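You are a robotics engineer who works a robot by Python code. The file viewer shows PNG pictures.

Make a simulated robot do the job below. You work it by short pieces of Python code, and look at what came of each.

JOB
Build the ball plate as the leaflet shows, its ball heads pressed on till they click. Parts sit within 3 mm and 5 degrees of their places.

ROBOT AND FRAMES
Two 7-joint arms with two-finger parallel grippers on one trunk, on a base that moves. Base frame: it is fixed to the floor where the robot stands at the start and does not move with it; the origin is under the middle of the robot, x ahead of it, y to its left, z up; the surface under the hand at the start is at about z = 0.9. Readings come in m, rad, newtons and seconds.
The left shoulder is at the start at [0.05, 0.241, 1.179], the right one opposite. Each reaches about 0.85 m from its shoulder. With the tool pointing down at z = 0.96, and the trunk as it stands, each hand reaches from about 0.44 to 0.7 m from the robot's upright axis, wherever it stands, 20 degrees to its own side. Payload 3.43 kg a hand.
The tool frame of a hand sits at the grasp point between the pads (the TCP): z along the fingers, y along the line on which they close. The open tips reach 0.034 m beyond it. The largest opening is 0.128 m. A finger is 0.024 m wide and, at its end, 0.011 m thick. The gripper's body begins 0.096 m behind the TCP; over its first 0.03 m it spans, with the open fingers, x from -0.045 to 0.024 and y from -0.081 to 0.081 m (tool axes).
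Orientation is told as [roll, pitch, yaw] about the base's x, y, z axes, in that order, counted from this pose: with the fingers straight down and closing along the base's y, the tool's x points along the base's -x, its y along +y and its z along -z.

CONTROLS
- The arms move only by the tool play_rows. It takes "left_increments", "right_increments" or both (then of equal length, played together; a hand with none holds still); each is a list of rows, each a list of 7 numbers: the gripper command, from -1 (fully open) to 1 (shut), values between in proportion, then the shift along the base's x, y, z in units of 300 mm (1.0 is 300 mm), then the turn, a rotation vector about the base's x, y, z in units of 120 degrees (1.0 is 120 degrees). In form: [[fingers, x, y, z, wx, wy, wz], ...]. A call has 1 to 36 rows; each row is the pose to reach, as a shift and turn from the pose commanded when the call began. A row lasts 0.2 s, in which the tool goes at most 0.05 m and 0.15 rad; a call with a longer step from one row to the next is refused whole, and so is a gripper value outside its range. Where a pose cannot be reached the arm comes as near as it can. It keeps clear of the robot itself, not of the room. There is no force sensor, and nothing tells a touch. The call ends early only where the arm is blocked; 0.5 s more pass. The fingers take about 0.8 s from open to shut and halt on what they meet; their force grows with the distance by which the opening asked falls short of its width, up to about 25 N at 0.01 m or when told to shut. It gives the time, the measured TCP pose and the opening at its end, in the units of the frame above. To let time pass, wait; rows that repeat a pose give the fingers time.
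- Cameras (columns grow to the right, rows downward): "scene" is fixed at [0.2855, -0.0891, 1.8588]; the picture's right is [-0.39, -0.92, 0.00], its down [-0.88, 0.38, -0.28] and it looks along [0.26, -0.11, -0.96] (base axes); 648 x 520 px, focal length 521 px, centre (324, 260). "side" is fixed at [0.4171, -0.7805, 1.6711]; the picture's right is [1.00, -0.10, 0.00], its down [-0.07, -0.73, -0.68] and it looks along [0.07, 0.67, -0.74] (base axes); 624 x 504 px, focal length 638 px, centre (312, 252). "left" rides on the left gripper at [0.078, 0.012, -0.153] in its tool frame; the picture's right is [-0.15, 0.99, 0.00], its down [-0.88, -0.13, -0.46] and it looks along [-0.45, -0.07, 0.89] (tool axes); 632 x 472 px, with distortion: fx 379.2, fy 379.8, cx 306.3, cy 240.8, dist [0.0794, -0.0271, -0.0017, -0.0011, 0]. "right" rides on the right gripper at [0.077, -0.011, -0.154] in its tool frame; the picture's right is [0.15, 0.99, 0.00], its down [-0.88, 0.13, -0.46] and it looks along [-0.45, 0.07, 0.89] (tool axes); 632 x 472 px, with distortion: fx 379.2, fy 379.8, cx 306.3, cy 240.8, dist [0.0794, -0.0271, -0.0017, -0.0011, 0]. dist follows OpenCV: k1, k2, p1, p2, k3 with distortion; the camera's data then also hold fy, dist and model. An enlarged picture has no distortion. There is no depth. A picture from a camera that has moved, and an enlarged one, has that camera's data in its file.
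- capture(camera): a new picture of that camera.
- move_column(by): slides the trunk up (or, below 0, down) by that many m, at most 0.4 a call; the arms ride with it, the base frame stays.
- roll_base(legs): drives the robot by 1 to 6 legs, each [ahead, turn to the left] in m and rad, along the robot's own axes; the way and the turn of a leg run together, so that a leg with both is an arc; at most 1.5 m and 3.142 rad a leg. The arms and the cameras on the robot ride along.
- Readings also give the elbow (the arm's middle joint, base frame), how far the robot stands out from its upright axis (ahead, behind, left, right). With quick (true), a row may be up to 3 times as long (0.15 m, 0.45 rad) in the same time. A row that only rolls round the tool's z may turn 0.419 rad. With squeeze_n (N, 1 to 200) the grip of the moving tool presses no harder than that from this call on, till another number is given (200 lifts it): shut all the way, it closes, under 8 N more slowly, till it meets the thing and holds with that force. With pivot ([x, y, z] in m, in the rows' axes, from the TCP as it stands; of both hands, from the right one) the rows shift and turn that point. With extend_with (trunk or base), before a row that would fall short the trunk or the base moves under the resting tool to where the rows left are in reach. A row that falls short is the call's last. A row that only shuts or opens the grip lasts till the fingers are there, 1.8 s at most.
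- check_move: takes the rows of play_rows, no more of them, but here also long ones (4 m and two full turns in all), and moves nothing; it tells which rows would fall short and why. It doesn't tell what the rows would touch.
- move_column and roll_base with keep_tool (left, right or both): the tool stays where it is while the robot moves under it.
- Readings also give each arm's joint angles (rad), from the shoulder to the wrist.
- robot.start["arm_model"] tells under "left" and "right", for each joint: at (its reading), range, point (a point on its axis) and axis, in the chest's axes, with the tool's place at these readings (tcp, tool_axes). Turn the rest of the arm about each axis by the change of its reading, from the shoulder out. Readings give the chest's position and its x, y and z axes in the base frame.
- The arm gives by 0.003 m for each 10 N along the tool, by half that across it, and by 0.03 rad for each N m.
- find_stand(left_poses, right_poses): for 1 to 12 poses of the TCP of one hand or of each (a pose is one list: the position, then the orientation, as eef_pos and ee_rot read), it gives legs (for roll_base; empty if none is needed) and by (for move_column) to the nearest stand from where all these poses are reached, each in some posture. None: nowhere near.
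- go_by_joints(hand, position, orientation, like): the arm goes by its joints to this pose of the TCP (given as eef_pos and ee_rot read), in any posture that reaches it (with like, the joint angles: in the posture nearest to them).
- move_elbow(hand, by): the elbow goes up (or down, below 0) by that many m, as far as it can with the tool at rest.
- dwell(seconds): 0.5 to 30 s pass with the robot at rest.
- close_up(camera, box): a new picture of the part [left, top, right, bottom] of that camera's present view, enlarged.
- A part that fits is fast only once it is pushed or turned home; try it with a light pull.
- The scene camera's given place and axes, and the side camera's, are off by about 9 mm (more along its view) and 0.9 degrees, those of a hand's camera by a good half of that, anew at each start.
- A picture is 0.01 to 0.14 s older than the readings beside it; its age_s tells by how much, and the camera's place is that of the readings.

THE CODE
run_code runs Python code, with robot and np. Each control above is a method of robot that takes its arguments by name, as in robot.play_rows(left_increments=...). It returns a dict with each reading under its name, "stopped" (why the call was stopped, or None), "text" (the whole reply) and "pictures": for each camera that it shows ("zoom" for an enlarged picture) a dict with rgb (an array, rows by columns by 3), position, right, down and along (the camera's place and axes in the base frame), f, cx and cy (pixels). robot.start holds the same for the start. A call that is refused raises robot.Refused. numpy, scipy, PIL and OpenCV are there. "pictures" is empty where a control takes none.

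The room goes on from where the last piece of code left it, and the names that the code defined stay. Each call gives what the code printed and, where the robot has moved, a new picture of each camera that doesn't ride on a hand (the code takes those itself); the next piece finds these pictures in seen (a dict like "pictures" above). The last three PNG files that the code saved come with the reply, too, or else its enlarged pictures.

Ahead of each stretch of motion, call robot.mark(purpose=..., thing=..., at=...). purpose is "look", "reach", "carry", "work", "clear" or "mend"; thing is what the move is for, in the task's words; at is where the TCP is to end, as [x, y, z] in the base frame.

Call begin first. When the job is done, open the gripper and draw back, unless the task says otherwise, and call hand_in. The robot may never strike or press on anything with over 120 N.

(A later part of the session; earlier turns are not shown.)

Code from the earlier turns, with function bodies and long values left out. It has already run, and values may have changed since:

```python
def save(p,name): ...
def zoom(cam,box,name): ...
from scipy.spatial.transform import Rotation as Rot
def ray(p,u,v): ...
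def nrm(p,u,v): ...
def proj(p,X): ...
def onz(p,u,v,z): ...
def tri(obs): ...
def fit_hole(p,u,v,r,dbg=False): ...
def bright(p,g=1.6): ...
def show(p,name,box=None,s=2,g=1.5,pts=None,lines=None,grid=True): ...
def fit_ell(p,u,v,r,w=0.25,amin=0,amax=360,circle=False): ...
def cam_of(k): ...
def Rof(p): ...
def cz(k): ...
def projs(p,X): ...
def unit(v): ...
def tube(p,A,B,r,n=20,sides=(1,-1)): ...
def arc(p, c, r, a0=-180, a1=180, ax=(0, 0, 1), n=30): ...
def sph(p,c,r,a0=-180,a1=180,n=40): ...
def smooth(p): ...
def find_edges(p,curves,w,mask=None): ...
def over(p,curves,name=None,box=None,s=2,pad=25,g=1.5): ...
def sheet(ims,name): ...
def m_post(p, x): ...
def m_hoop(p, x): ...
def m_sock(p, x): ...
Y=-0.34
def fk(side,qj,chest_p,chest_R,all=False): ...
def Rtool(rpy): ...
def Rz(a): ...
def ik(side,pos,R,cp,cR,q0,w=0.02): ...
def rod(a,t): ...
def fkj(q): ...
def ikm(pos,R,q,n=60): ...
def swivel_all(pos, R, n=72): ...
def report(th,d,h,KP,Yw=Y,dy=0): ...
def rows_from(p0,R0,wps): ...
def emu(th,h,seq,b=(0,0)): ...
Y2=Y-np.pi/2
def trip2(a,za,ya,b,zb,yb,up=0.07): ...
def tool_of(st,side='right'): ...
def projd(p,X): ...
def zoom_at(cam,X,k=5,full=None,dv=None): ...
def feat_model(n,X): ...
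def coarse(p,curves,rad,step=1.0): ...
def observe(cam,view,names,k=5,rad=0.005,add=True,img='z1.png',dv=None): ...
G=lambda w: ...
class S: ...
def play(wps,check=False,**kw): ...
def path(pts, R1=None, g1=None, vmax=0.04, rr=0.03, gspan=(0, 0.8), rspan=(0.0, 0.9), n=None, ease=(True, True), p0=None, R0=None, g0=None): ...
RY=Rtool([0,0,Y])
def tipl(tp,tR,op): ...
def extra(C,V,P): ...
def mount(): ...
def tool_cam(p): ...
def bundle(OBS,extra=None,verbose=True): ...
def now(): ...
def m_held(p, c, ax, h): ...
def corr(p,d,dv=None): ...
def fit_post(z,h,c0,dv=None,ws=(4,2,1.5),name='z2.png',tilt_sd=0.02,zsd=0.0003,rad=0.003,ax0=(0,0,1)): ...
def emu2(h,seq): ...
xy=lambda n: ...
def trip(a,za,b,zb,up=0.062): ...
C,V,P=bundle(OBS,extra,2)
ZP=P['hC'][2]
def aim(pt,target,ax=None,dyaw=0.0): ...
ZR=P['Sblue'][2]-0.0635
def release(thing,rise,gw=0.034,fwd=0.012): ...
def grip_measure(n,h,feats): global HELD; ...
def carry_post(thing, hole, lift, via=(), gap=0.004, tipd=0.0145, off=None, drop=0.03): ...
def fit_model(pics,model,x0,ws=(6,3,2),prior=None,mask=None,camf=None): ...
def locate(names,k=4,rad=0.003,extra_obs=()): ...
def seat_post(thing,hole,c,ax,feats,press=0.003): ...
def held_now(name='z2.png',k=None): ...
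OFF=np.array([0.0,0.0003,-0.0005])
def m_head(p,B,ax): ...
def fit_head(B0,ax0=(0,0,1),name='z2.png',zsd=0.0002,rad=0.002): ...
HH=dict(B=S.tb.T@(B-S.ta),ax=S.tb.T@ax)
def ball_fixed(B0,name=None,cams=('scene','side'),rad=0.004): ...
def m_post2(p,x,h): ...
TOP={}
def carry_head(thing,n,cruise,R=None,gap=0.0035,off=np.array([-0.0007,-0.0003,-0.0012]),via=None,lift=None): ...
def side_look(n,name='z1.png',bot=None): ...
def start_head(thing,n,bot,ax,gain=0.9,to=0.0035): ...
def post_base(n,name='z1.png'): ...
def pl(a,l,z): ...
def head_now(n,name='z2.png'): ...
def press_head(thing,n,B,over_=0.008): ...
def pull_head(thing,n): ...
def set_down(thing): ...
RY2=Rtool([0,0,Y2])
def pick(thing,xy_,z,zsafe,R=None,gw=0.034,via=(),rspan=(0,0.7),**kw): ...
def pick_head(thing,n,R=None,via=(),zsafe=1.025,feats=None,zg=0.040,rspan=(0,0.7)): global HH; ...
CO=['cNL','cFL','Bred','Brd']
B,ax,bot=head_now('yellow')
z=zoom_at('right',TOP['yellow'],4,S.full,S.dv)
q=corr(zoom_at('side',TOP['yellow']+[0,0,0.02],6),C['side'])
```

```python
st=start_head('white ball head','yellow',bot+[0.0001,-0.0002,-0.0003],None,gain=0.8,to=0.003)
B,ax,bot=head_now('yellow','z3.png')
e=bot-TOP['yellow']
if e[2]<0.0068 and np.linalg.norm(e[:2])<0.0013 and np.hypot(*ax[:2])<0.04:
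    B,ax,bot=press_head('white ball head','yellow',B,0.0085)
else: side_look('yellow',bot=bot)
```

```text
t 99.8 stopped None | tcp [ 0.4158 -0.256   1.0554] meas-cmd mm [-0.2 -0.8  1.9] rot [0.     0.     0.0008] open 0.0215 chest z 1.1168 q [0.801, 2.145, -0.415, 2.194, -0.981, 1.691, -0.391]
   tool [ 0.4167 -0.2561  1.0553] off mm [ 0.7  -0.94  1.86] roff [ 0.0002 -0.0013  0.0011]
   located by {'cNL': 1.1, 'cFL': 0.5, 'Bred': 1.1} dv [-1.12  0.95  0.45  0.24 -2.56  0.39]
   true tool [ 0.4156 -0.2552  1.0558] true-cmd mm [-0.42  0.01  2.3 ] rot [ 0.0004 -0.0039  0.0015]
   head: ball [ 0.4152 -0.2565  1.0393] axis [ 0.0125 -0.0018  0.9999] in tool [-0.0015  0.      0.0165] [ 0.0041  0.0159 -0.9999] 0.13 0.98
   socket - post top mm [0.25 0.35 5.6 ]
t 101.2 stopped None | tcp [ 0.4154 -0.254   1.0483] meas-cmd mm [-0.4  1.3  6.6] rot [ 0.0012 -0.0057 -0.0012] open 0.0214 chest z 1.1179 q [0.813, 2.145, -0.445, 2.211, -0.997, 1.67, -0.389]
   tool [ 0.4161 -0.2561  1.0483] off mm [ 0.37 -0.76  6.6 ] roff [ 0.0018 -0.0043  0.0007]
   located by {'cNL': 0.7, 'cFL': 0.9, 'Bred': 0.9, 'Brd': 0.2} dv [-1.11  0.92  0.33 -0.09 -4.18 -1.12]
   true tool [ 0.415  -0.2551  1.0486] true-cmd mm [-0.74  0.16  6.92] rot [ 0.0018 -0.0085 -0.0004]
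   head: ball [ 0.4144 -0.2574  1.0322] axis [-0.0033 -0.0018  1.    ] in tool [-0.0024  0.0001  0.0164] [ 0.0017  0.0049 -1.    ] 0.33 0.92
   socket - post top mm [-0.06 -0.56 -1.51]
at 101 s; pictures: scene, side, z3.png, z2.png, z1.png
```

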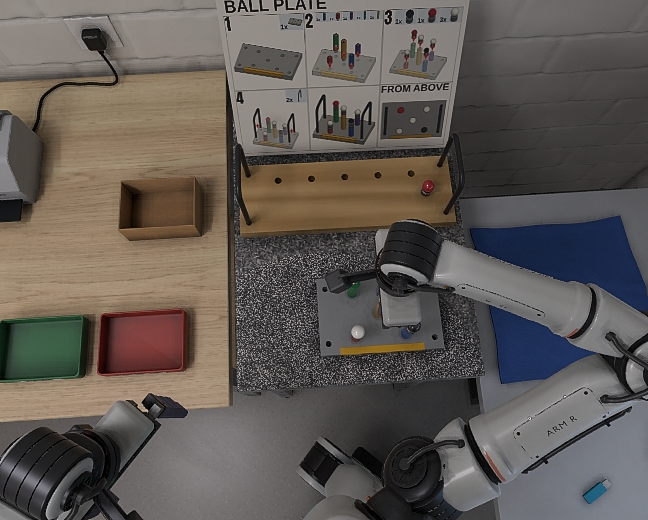

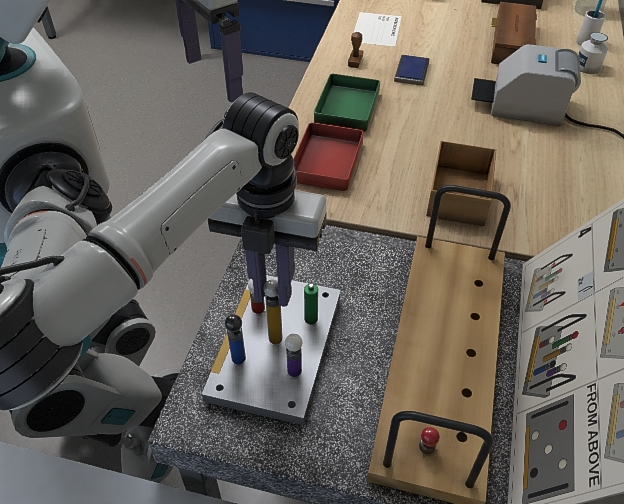

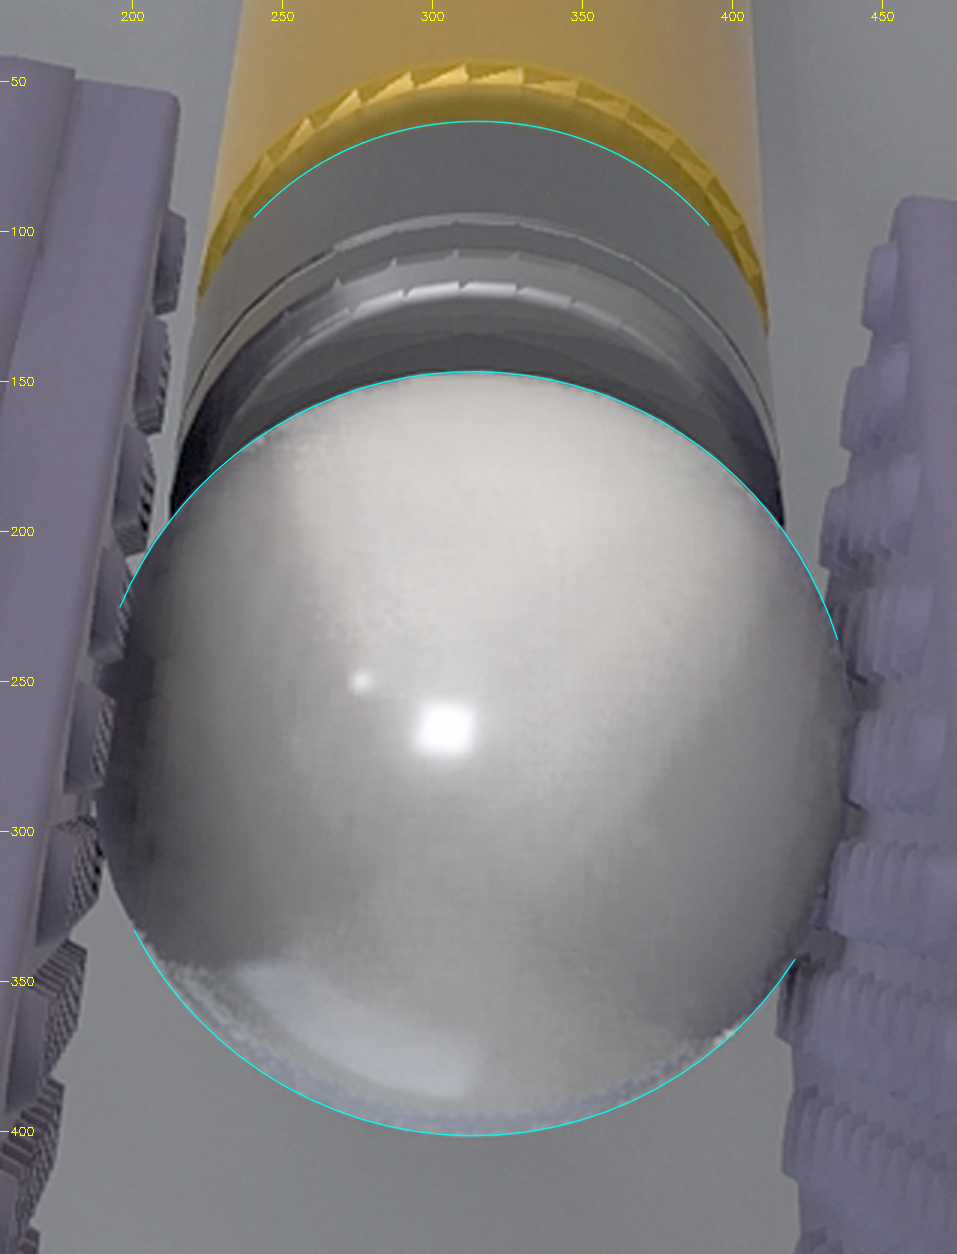

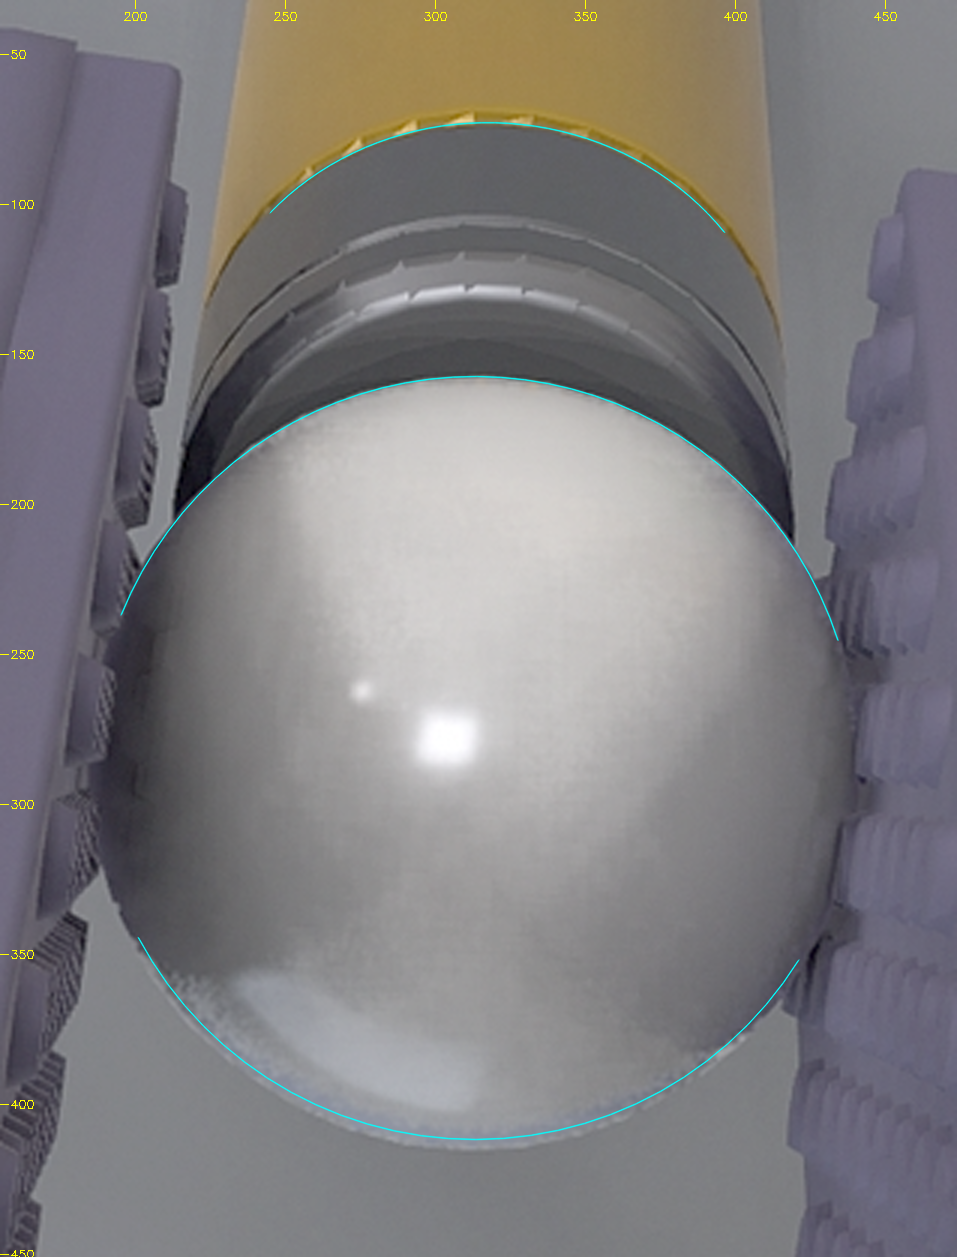

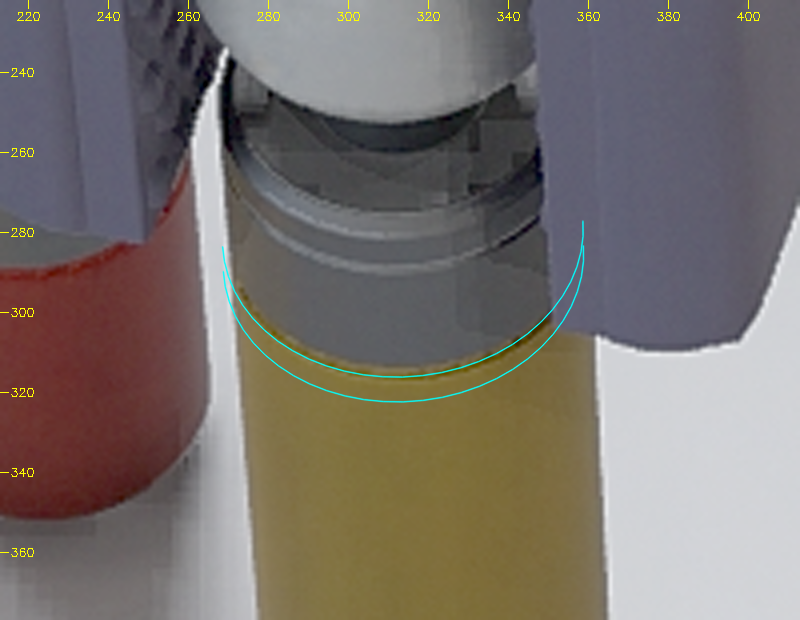

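```python
B,ax,bot=pull_head('white ball head','yellow')
```

```text
t 102.0 stopped None | tcp [ 0.4159 -0.2546  1.0527] meas-cmd mm [ 0.1  0.7 -0.2] rot [0.0016 0.0016 0.0008] open 0.0213 chest z 1.1169 q [0.801, 2.142, -0.421, 2.199, -0.984, 1.688, -0.387]
   tool [ 0.4148 -0.2554  1.0527] off mm [-0.91 -0.16 -0.19] roff [0.0013 0.0024 0.0013]
   located by {'cNL': 0.9, 'cFL': 0.5, 'Bred': 0.7} dv [ 0.81  1.    0.17  0.73 -5.26  0.6 ]
   true tool [ 0.4156 -0.2544  1.0529] true-cmd mm [-0.11  0.84 -0.01] rot [ 0.002  -0.0029  0.0019]
   head: ball [ 0.415  -0.2568  1.0365] axis [ 0.0038 -0.0004  1.    ] in tool [-0.0025  0.0001  0.0164] [ 0.0038  0.0058 -1.    ] 0.3 0.89
   socket - post top mm [0.27 0.01 2.79]
at 102 s; pictures: scene, side, z2.png, z1.png
```

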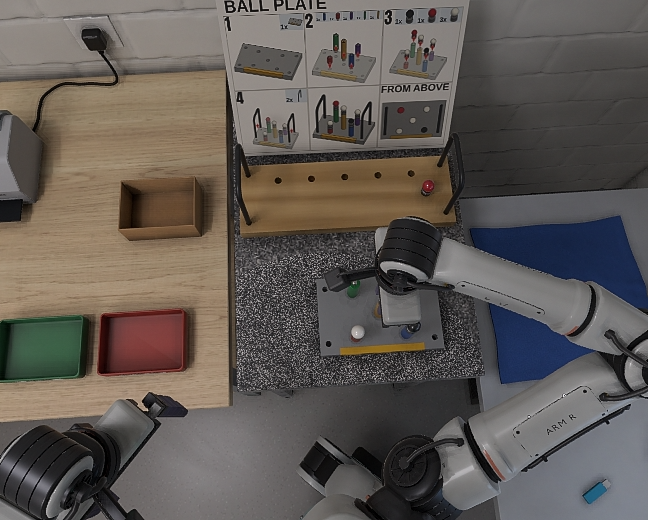

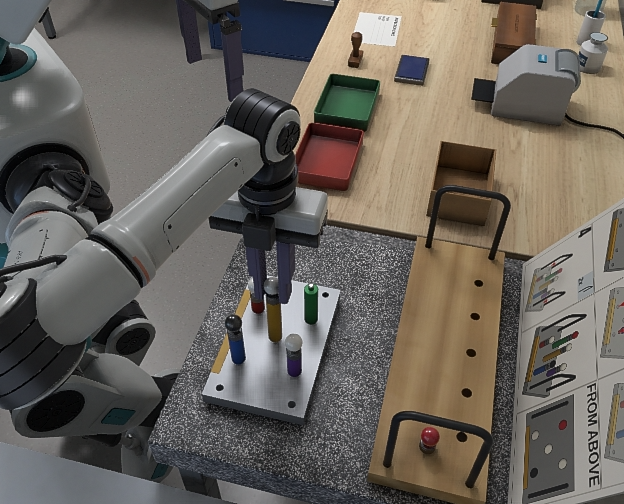

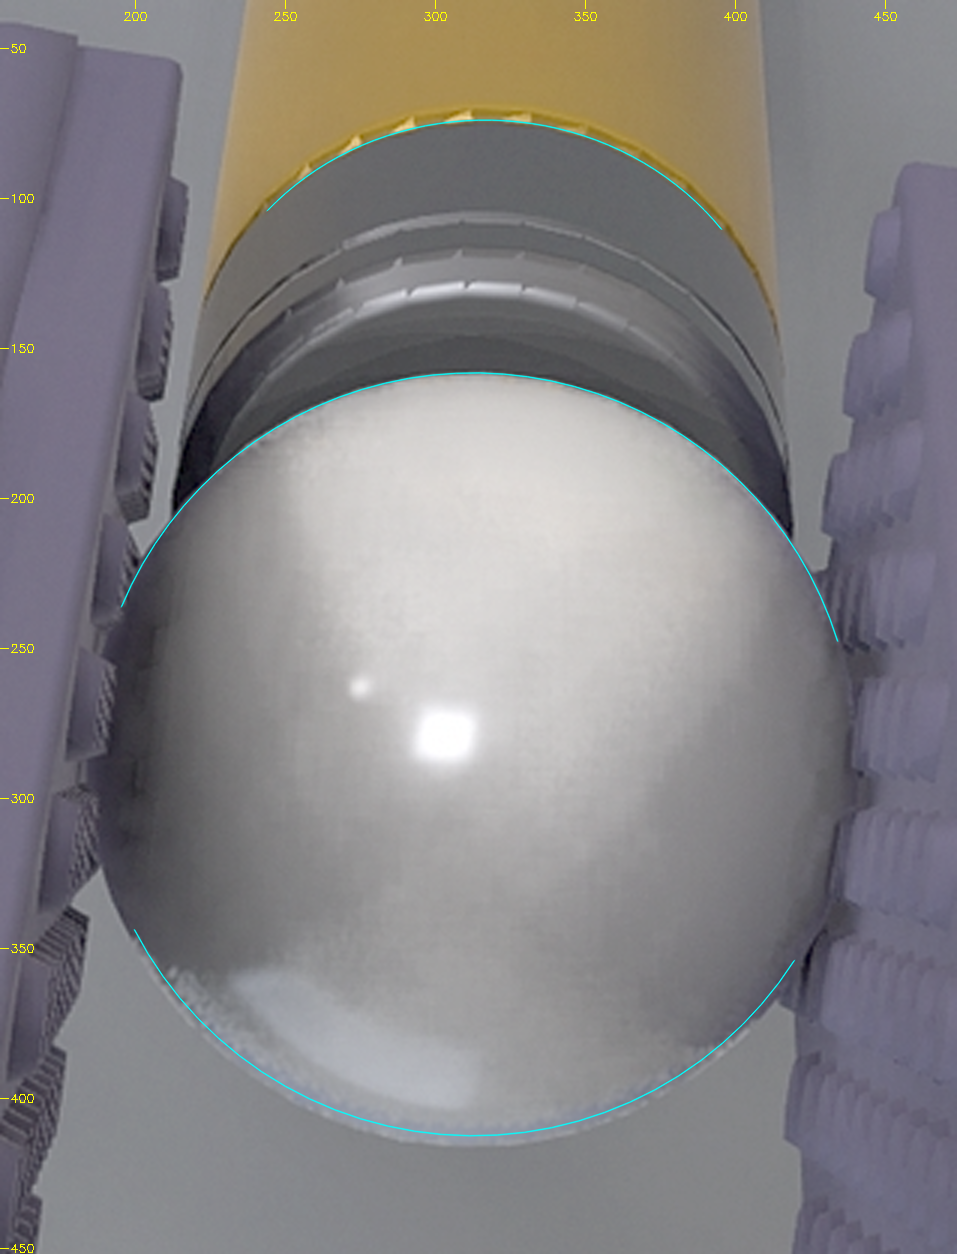

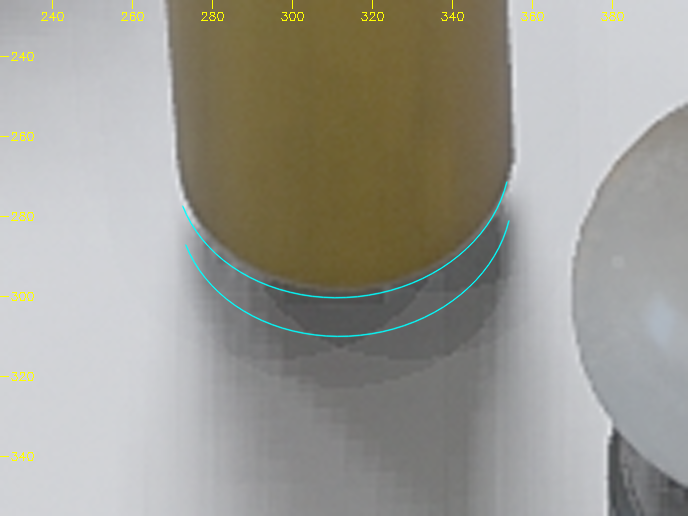

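```python
set_down('white ball head')
st=release('white ball head',0.044,gw=0.035,fwd=0.0)
st=pick_head('red ball head','rd',R=RY2,zsafe=1.04,via=[pl(50,-22,1.092)],feats=[],zg=0.046)
save(S.full,'r.png')
```

```text
t 102.7 stopped None | tcp [ 0.415  -0.2552  1.0491] meas-cmd mm [-0.8  0.1  2.2] rot [ 0.0009 -0.0003  0.0008] open 0.0213 chest z 1.1172 q [0.808, 2.142, -0.44, 2.208, -0.995, 1.676, -0.387]
t 104.2 stopped None | tcp [ 0.4162 -0.2537  1.0912] meas-cmd mm [0.4 1.6 0.3] rot [ 0.0009 -0.0003  0.0008] open 0.0355 chest z 1.1189 q [0.726, 2.183, -0.283, 2.114, -0.902, 1.751, -0.417]
t 107.4 stopped None | tcp [ 0.5942 -0.4381  0.9703] meas-cmd mm [-1.1  1.3 -1.1] rot [0.0016 0.0016 0.0008] open 0.0215 chest z 1.1185 q [0.457, 1.869, -0.541, 1.307, -1.297, 1.58, -1.117]
   tool [ 0.5951 -0.4395  0.9702] off mm [-0.19 -0.04 -1.21] roff [ 0.0012 -0.0006  0.0017]
   located by {} dv [0. 0. 0. 0. 0. 0.]
   true tool [ 0.5951 -0.4395  0.9702] true-cmd mm [-0.19 -0.04 -1.21] rot [ 0.0012 -0.0006  0.0017]
   head: ball [ 0.5952 -0.4393  0.953 ] axis [ 0.002  -0.0012  1.    ] in tool [0.0001 0.     0.0172] [ 0.0009  0.0024 -1.    ] 0.11 0.98
   moved [-0.1152 -0.2028  0.1872]
at 107 s; pictures: scene, side, z2.png, r.png
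```

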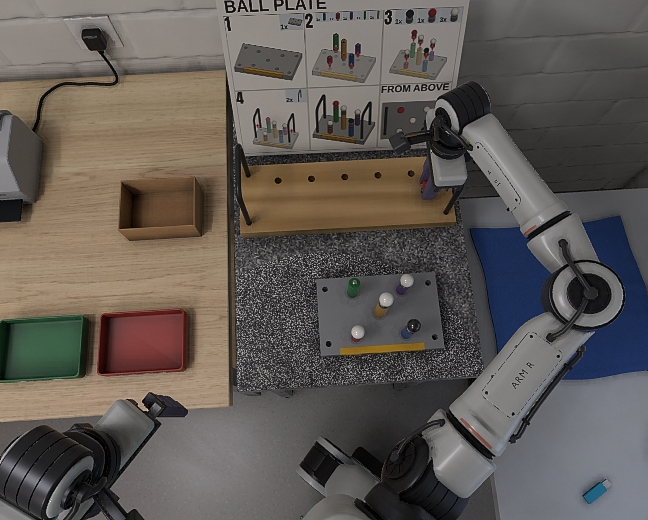

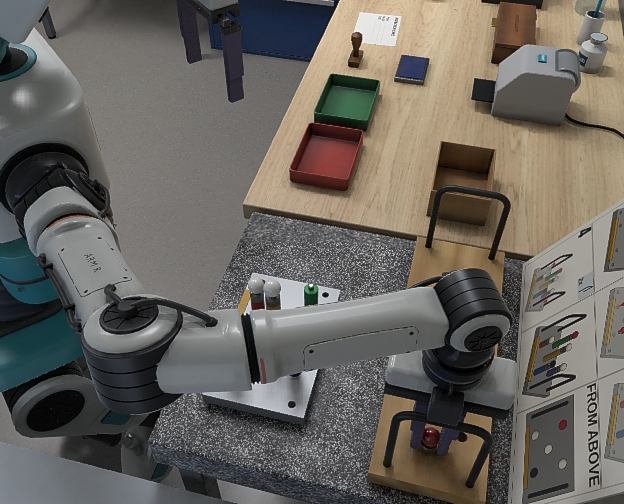

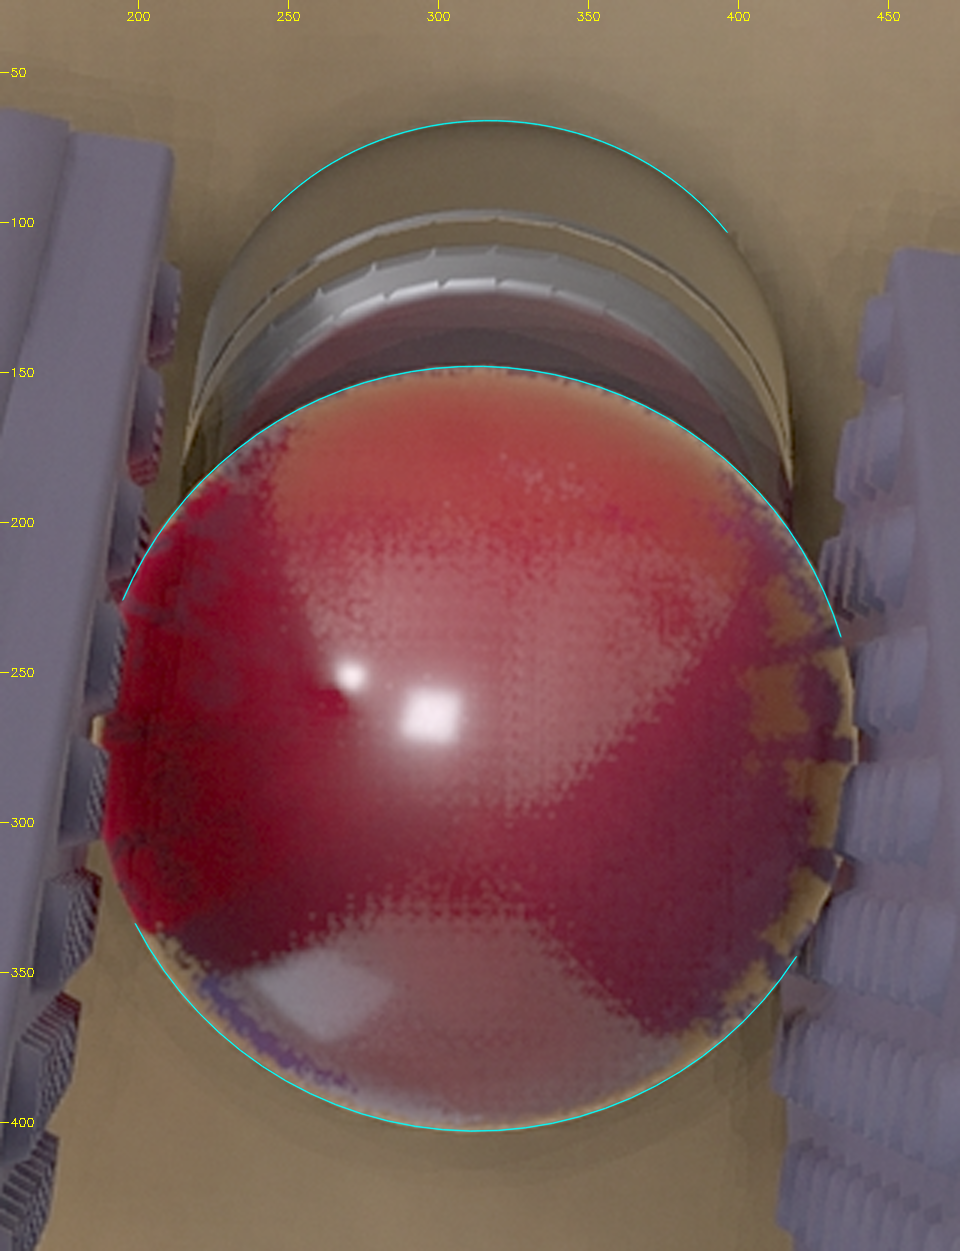

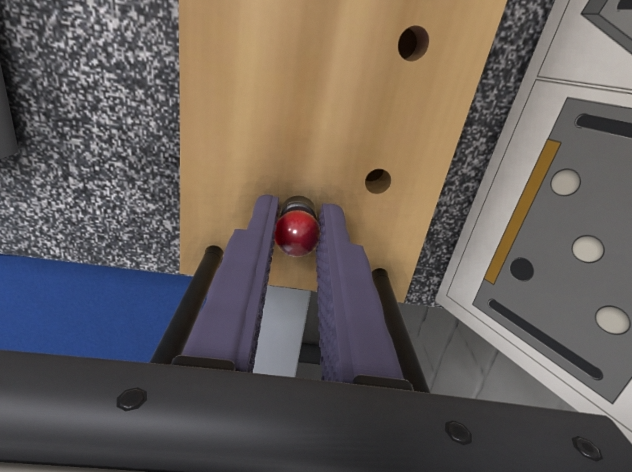

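```python
def carry_head(thing,n,cruise,R=None,gap=0.0035,off=np.array([-0.0007,-0.0003,-0.0012]),via=None,lift=None,rspan=(0.15,0.8)):
    R=S.R if R is None else R
    bot=HH['B']-HH['ax']*0.028
    tgt=TOP[n]+[0,0,0.008+gap]-R@bot; cm=tgt-off
    cruise=max(cruise,cm[2]+0.02)
    up=np.r_[S.p[:2],lift or (S.p[2]+0.04)]; d=np.r_[(cm-S.p)[:2],0]
    via=via if via is not None else [np.r_[(S.p+0.42*d)[:2],cruise]]
    w=path([up,*via,np.r_[cm[:2],cruise],cm],R,vmax=0.045,rr=[0.02]+[0.05]*len(via)+[0.03],rspan=rspan)
    t=play(w+[(1,cm-[0,0,0.024],R)],check=True)
    if 'every' not in t: print(t); return
    robot.mark(purpose='carry',thing=thing,at=tgt.tolist())
    return play(w)
st=carry_head('red ball head','green',1.06,R=RY,off=np.array([-0.0009,0.0003,-0.0008]),rspan=(0.14,0.93))
CO=['cNR','cNL','cFL','cFR']
B,ax,bot=head_now('green'); side_look('green',bot=bot); save(S.full,'r.png')
```

```text
t 112.3 stopped None | tcp [ 0.4701 -0.227   1.048 ] meas-cmd mm [ 0.7  0.5 -0.2] rot [ 0.0064  0.003  -0.    ] open 0.0215 chest z 1.1186 q [0.475, 1.967, -0.138, 2.047, -1.08, 1.714, -1.89]
   tool [ 0.4689 -0.229   1.0488] off mm [-0.49 -1.55  0.66] roff [0.0059 0.0023 0.0009]
   located by {'cNL': 0.3, 'cFL': 0.4, 'cFR': 0.1} dv [ 0.49  1.53 -0.24  0.58  0.06 -0.15]
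   true tool [ 0.4694 -0.2275  1.0486] true-cmd mm [-0.   -0.02  0.42] rot [0.0065 0.0024 0.0008]
   head: ball [ 0.4692 -0.2273  1.0314] axis [ 0.0019 -0.0038  1.    ] in tool [0.0002 0.     0.0172] [ 0.0013  0.0024 -1.    ] 0.11 0.99
   socket - post top mm [ 0.77 -0.03 12.77]
at 112 s; pictures: scene, side, z2.png, z1.png, r.png
```

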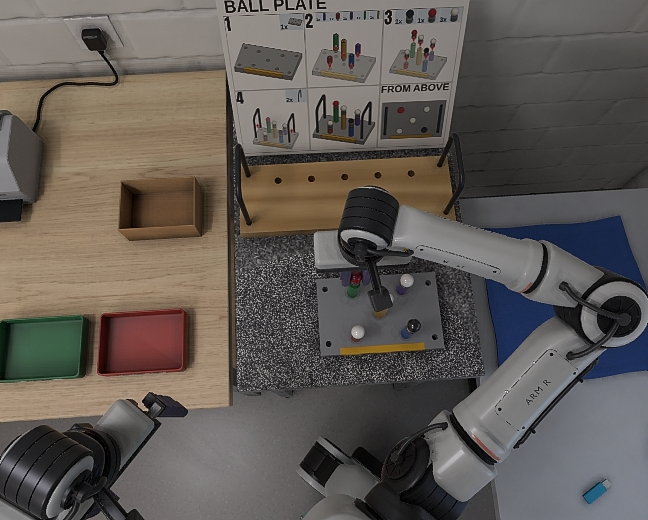

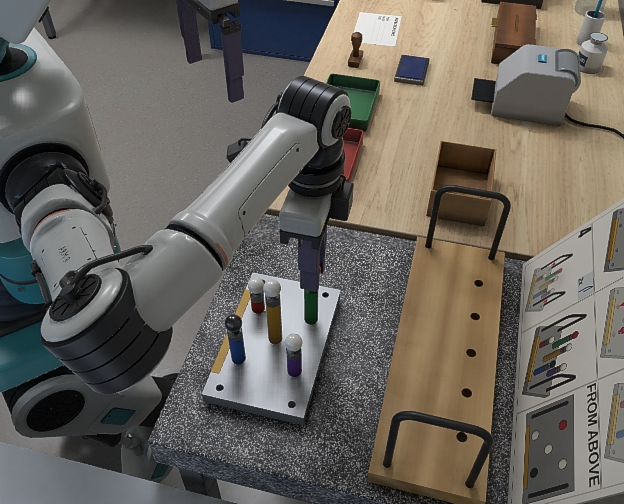

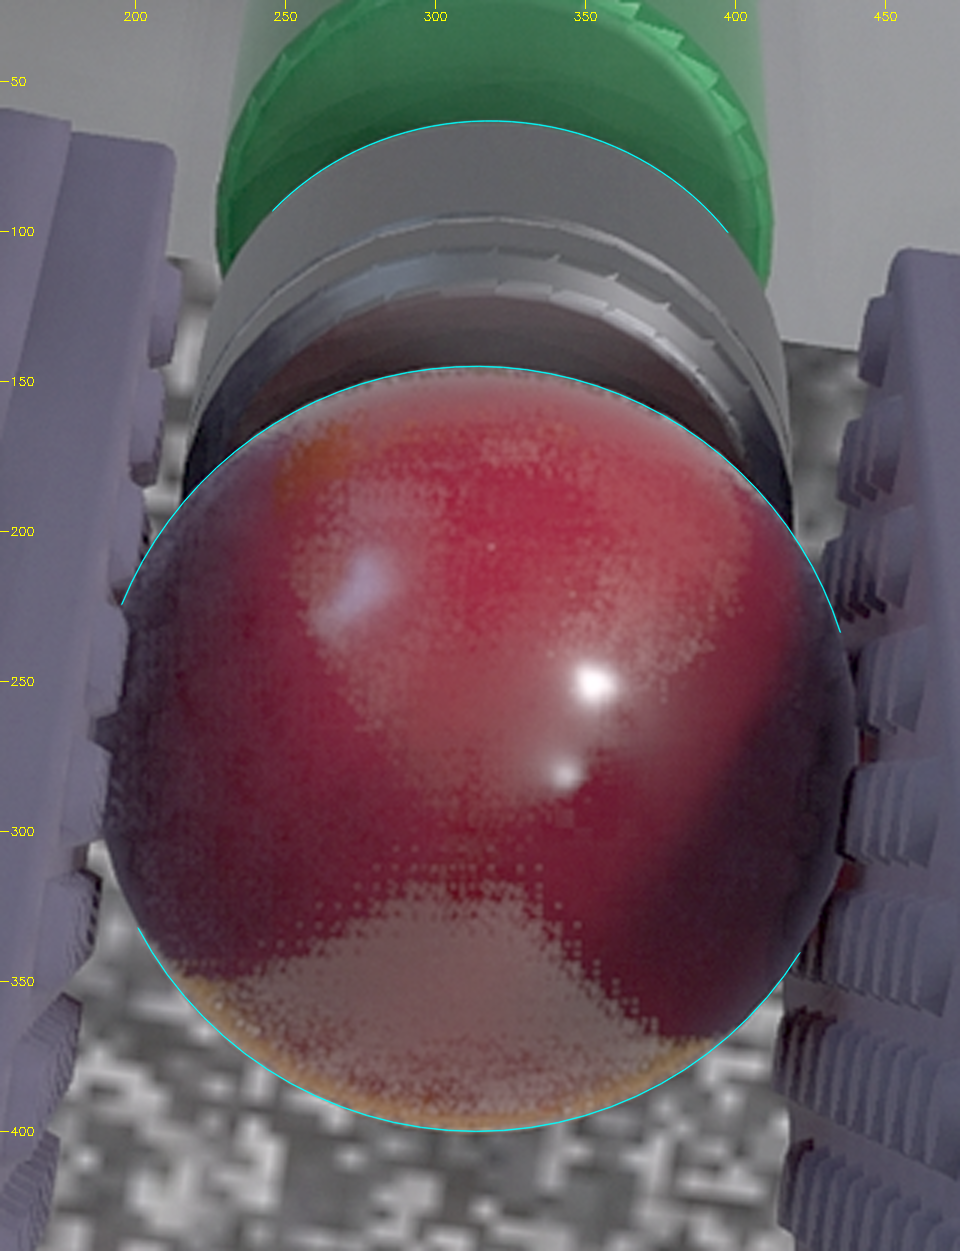

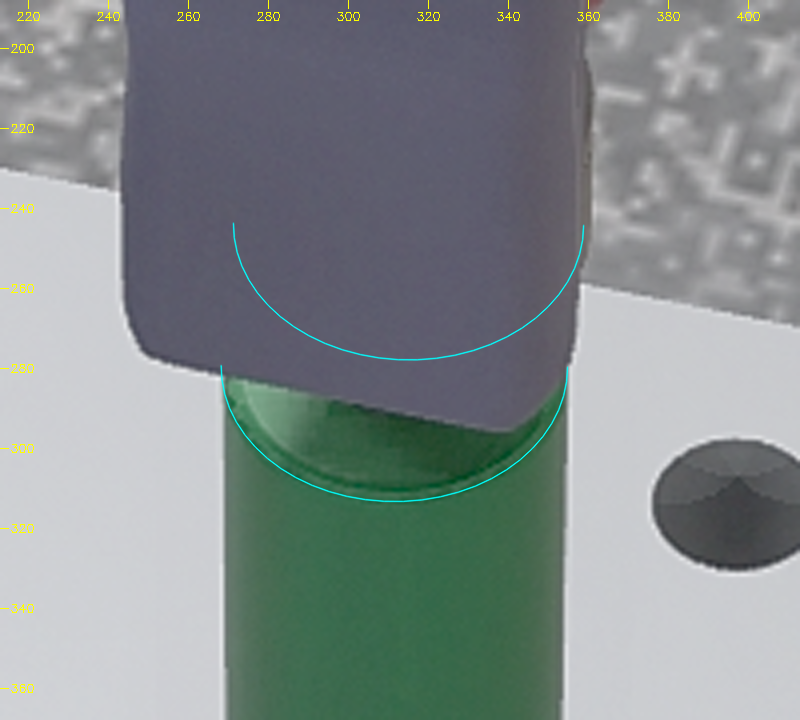

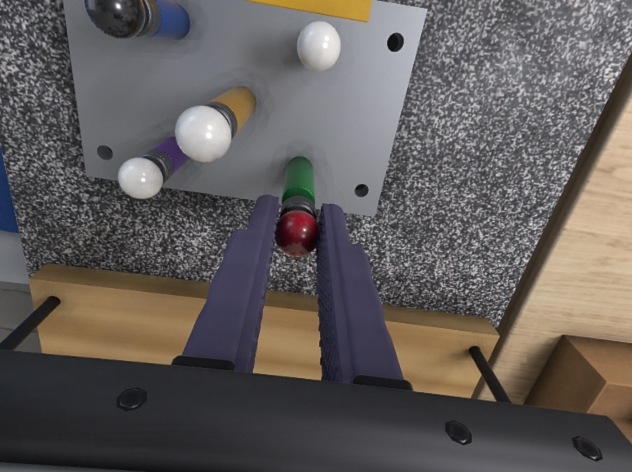

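```python
st=start_head('red ball head','green',bot,None,gain=0.9,to=0.003)
B,ax,bot=head_now('green','z3.png')
e=bot-TOP['green']
if e[2]<0.0066 and np.linalg.norm(e[:2])<0.0013 and np.hypot(*ax[:2])<0.04:
    B,ax,bot=press_head('red ball head','green',B,0.0083)
else: side_look('green',bot=bot)
```

```text
t 113.3 stopped None | tcp [ 0.4687 -0.2265  1.0412] meas-cmd mm [0.  0.9 2.8] rot [ 0.0047 -0.0017  0.    ] open 0.0215 chest z 1.1187 q [0.497, 1.96, -0.175, 2.066, -1.096, 1.698, -1.885]
   tool [ 0.4687 -0.2274  1.0403] off mm [0.02 0.01 1.94] roff [0.0061 0.0009 0.0004]
   located by {'cNL': 0.1, 'cFL': 0.3, 'cFR': 0.1} dv [ 0.03 -0.19  1.17  0.09 -0.18 -0.61]
   true tool [ 0.4687 -0.2276  1.0415] true-cmd mm [ 0.05 -0.18  3.11] rot [ 0.0062  0.0007 -0.0002]
   head: ball [ 0.4686 -0.2274  1.0243] axis [ 0.0148 -0.0092  0.9998] in tool [0.0002 0.     0.0172] [-0.0143  0.0019 -0.9999] 0.11 0.97
   socket - post top mm [-0.21 -0.02  5.7 ]
t 114.6 stopped None | tcp [ 0.469  -0.2282  1.0349] meas-cmd mm [ 0.4 -0.9  7.3] rot [ 0.0066 -0.0023 -0.003 ] open 0.0215 chest z 1.1181 q [0.515, 1.955, -0.206, 2.08, -1.112, 1.681, -1.88]
   tool [ 0.468  -0.2271  1.0349] off mm [-0.59  0.2   7.39] roff [ 0.0067 -0.0033 -0.002 ]
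   located by {'cNL': 0.1, 'cFL': 0.1, 'cFR': 0.1} dv [ 0.26 -0.06 -0.2   0.24 -0.33  0.35]
   true tool [ 0.4683 -0.2272  1.0347] true-cmd mm [-0.33  0.14  7.19] rot [ 0.0069 -0.0037 -0.0016]
   head: ball [ 0.4689 -0.2272  1.0176] axis [0.0051 0.0007 1.    ] in tool [-0.0005  0.0001  0.0171] [-0.0057  0.0101 -0.9999] 0.23 0.92
   socket - post top mm [ 0.38 -0.02 -1.04]
at 115 s; pictures: scene, side, z3.png, z2.png, z1.png
```

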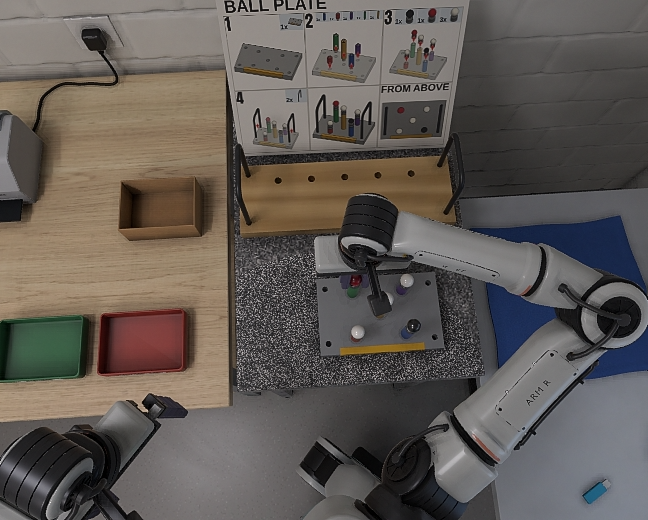

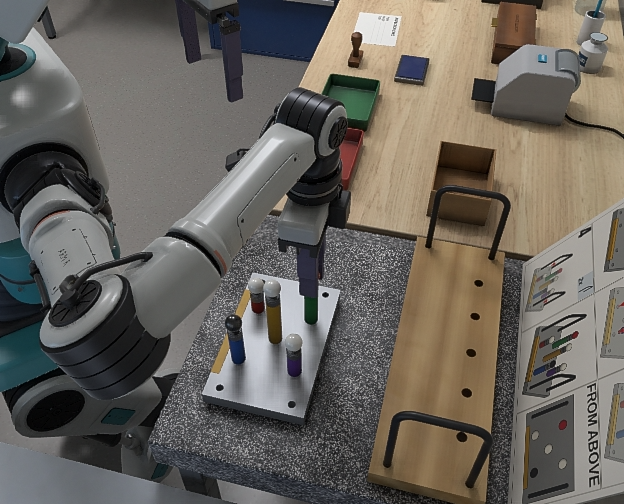

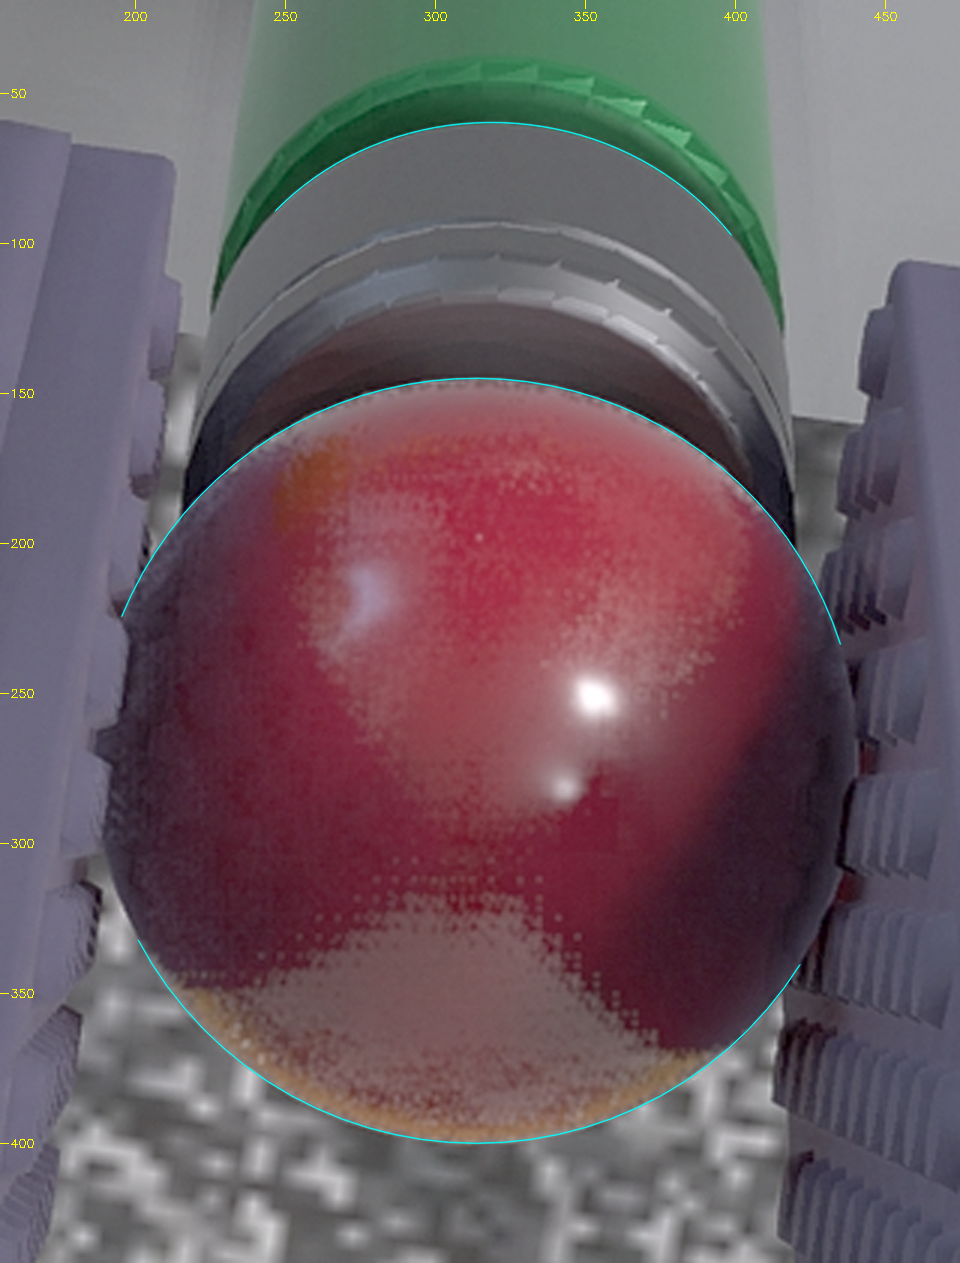

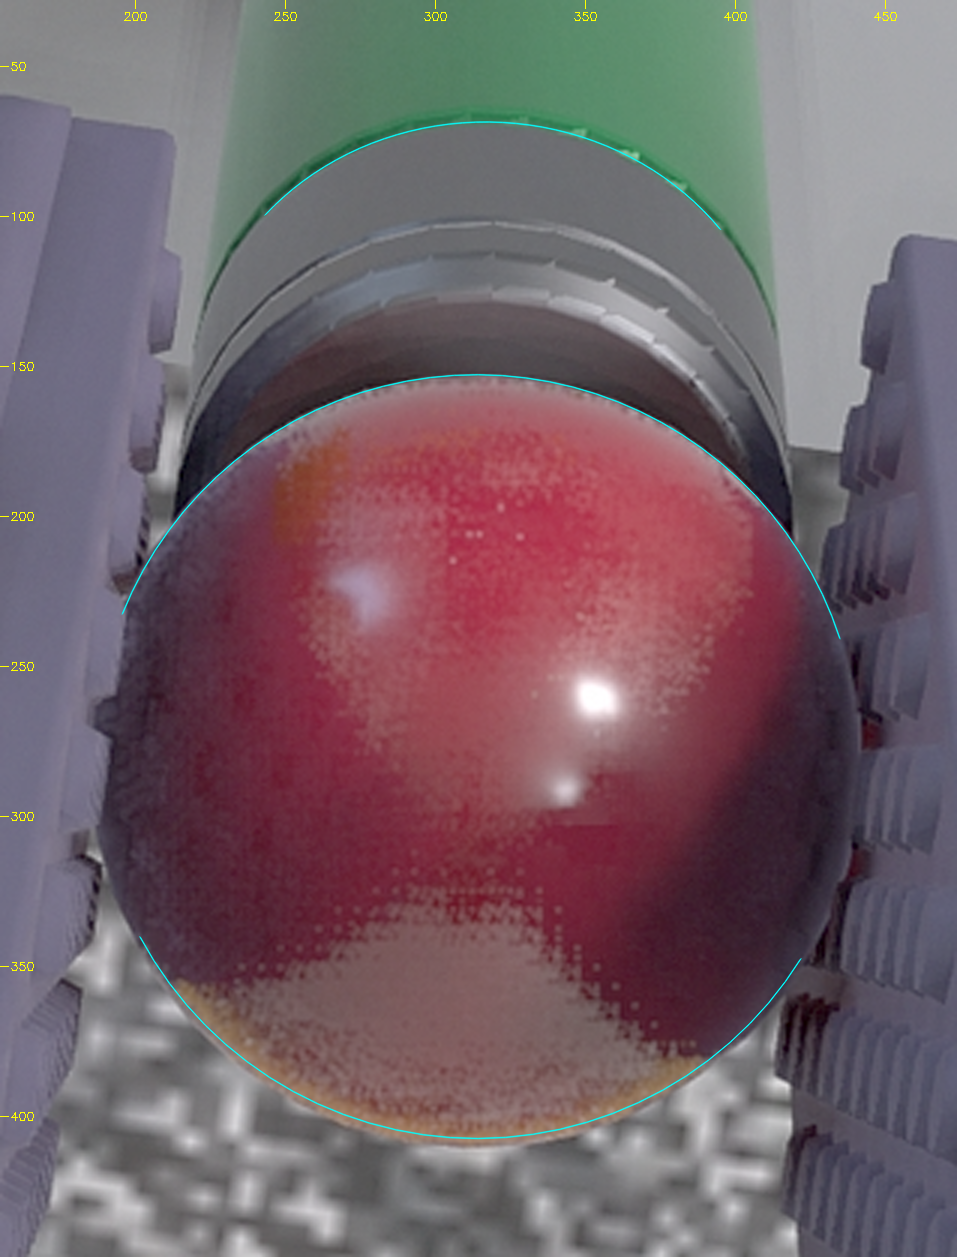

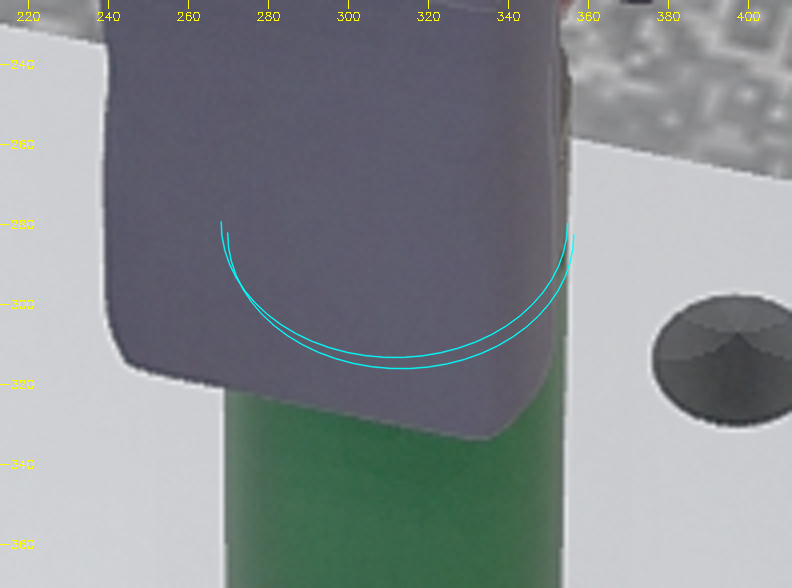

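```python
B,ax,bot=pull_head('red ball head','green')
def hoop_frame(x):
    # x: centre of the top bar (3), rotation vector from the nominal upright pose (3)
    return np.array(x[:3]),Rot.from_rotvec(x[3:6]).as_matrix()@Rz(Y)
HW=0.05024
def m_hoop2(p,x,lo=0.118,hi=0.022,bar=True,legs=(1,-1),r=0.00493):
    c,R=hoop_frame(x); a,ez=R[:,0],R[:,2]; out=[]
    for sg in legs: out+=tube(p,c+sg*HW*a-ez*lo,c+sg*HW*a-ez*hi,r)
    if bar: out+=tube(p,c-(HW-0.02)*a,c+(HW-0.02)*a,r)
    return out
HP={}; ims=[]
for n,c in (('L',pl(237.4,232.5,1.0536)),('R',pl(236.9,-145.2,1.0536))):
    qs=[corr(zoom_at(cn,c-[0,0,0.06],k),C[cn]) for cn,k in (('scene',5),('side',5))]
    x,i=fit_model(qs,m_hoop2,[*c,0,0,0],ws=(8,4,3,2)); HP[n]=x; print(n,x,i['med'],i['inl'],(x[:3]-c)*1000)
    ims+=[over(q,m_hoop2(q,x),s=1) for q in qs]
sheet(ims,'z3.png')
print('hole lines',np.arctan2(*(P['cFL']-P['cNL'])[1::-1]),np.arctan2(*(P['cFR']-P['cNR'])[1::-1]))
```

```text
t 115.7 stopped None | tcp [ 0.4676 -0.2273  1.0382] meas-cmd mm [-1.   0.  -0.8] rot [ 0.006   0.0021 -0.    ] open 0.0216 chest z 1.1195 q [0.508, 1.957, -0.187, 2.072, -1.1, 1.696, -1.881]
   tool [ 0.4684 -0.2288  1.0383] off mm [-0.21 -1.49 -0.76] roff [0.0054 0.0029 0.0008]
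   located by {'cNL': 0.1, 'cFL': 0.2, 'cFR': 0.1} dv [-0.53  1.23  0.42  0.71  0.09 -0.27]
   true tool [ 0.4679 -0.2276  1.0387] true-cmd mm [-0.74 -0.25 -0.34] rot [0.0061 0.003  0.0005]
   head: ball [ 0.4685 -0.2276  1.0216] axis [0.0106 0.0014 0.9999] in tool [-0.0007  0.0001  0.0171] [-0.0047  0.0095 -0.9999] 0.24 0.89
   socket - post top mm [-0.12 -0.47  2.92]
L [ 0.7167 -0.1175  1.0534  0.0004 -0.0008 -0.0038] 0.20069287572467234 0.8945147679324894 [ 0.3248 -0.7841 -0.2113]
R [ 0.5892 -0.473   1.053  -0.0008 -0.0004 -0.004 ] 0.19810375152760712 0.8607594936708861 [-0.7253 -0.4593 -0.6182]
hole lines -0.33805850019583245 -0.3386035280917764
at 116 s; pictures: scene, side, z2.png, z1.png, z3.png
```

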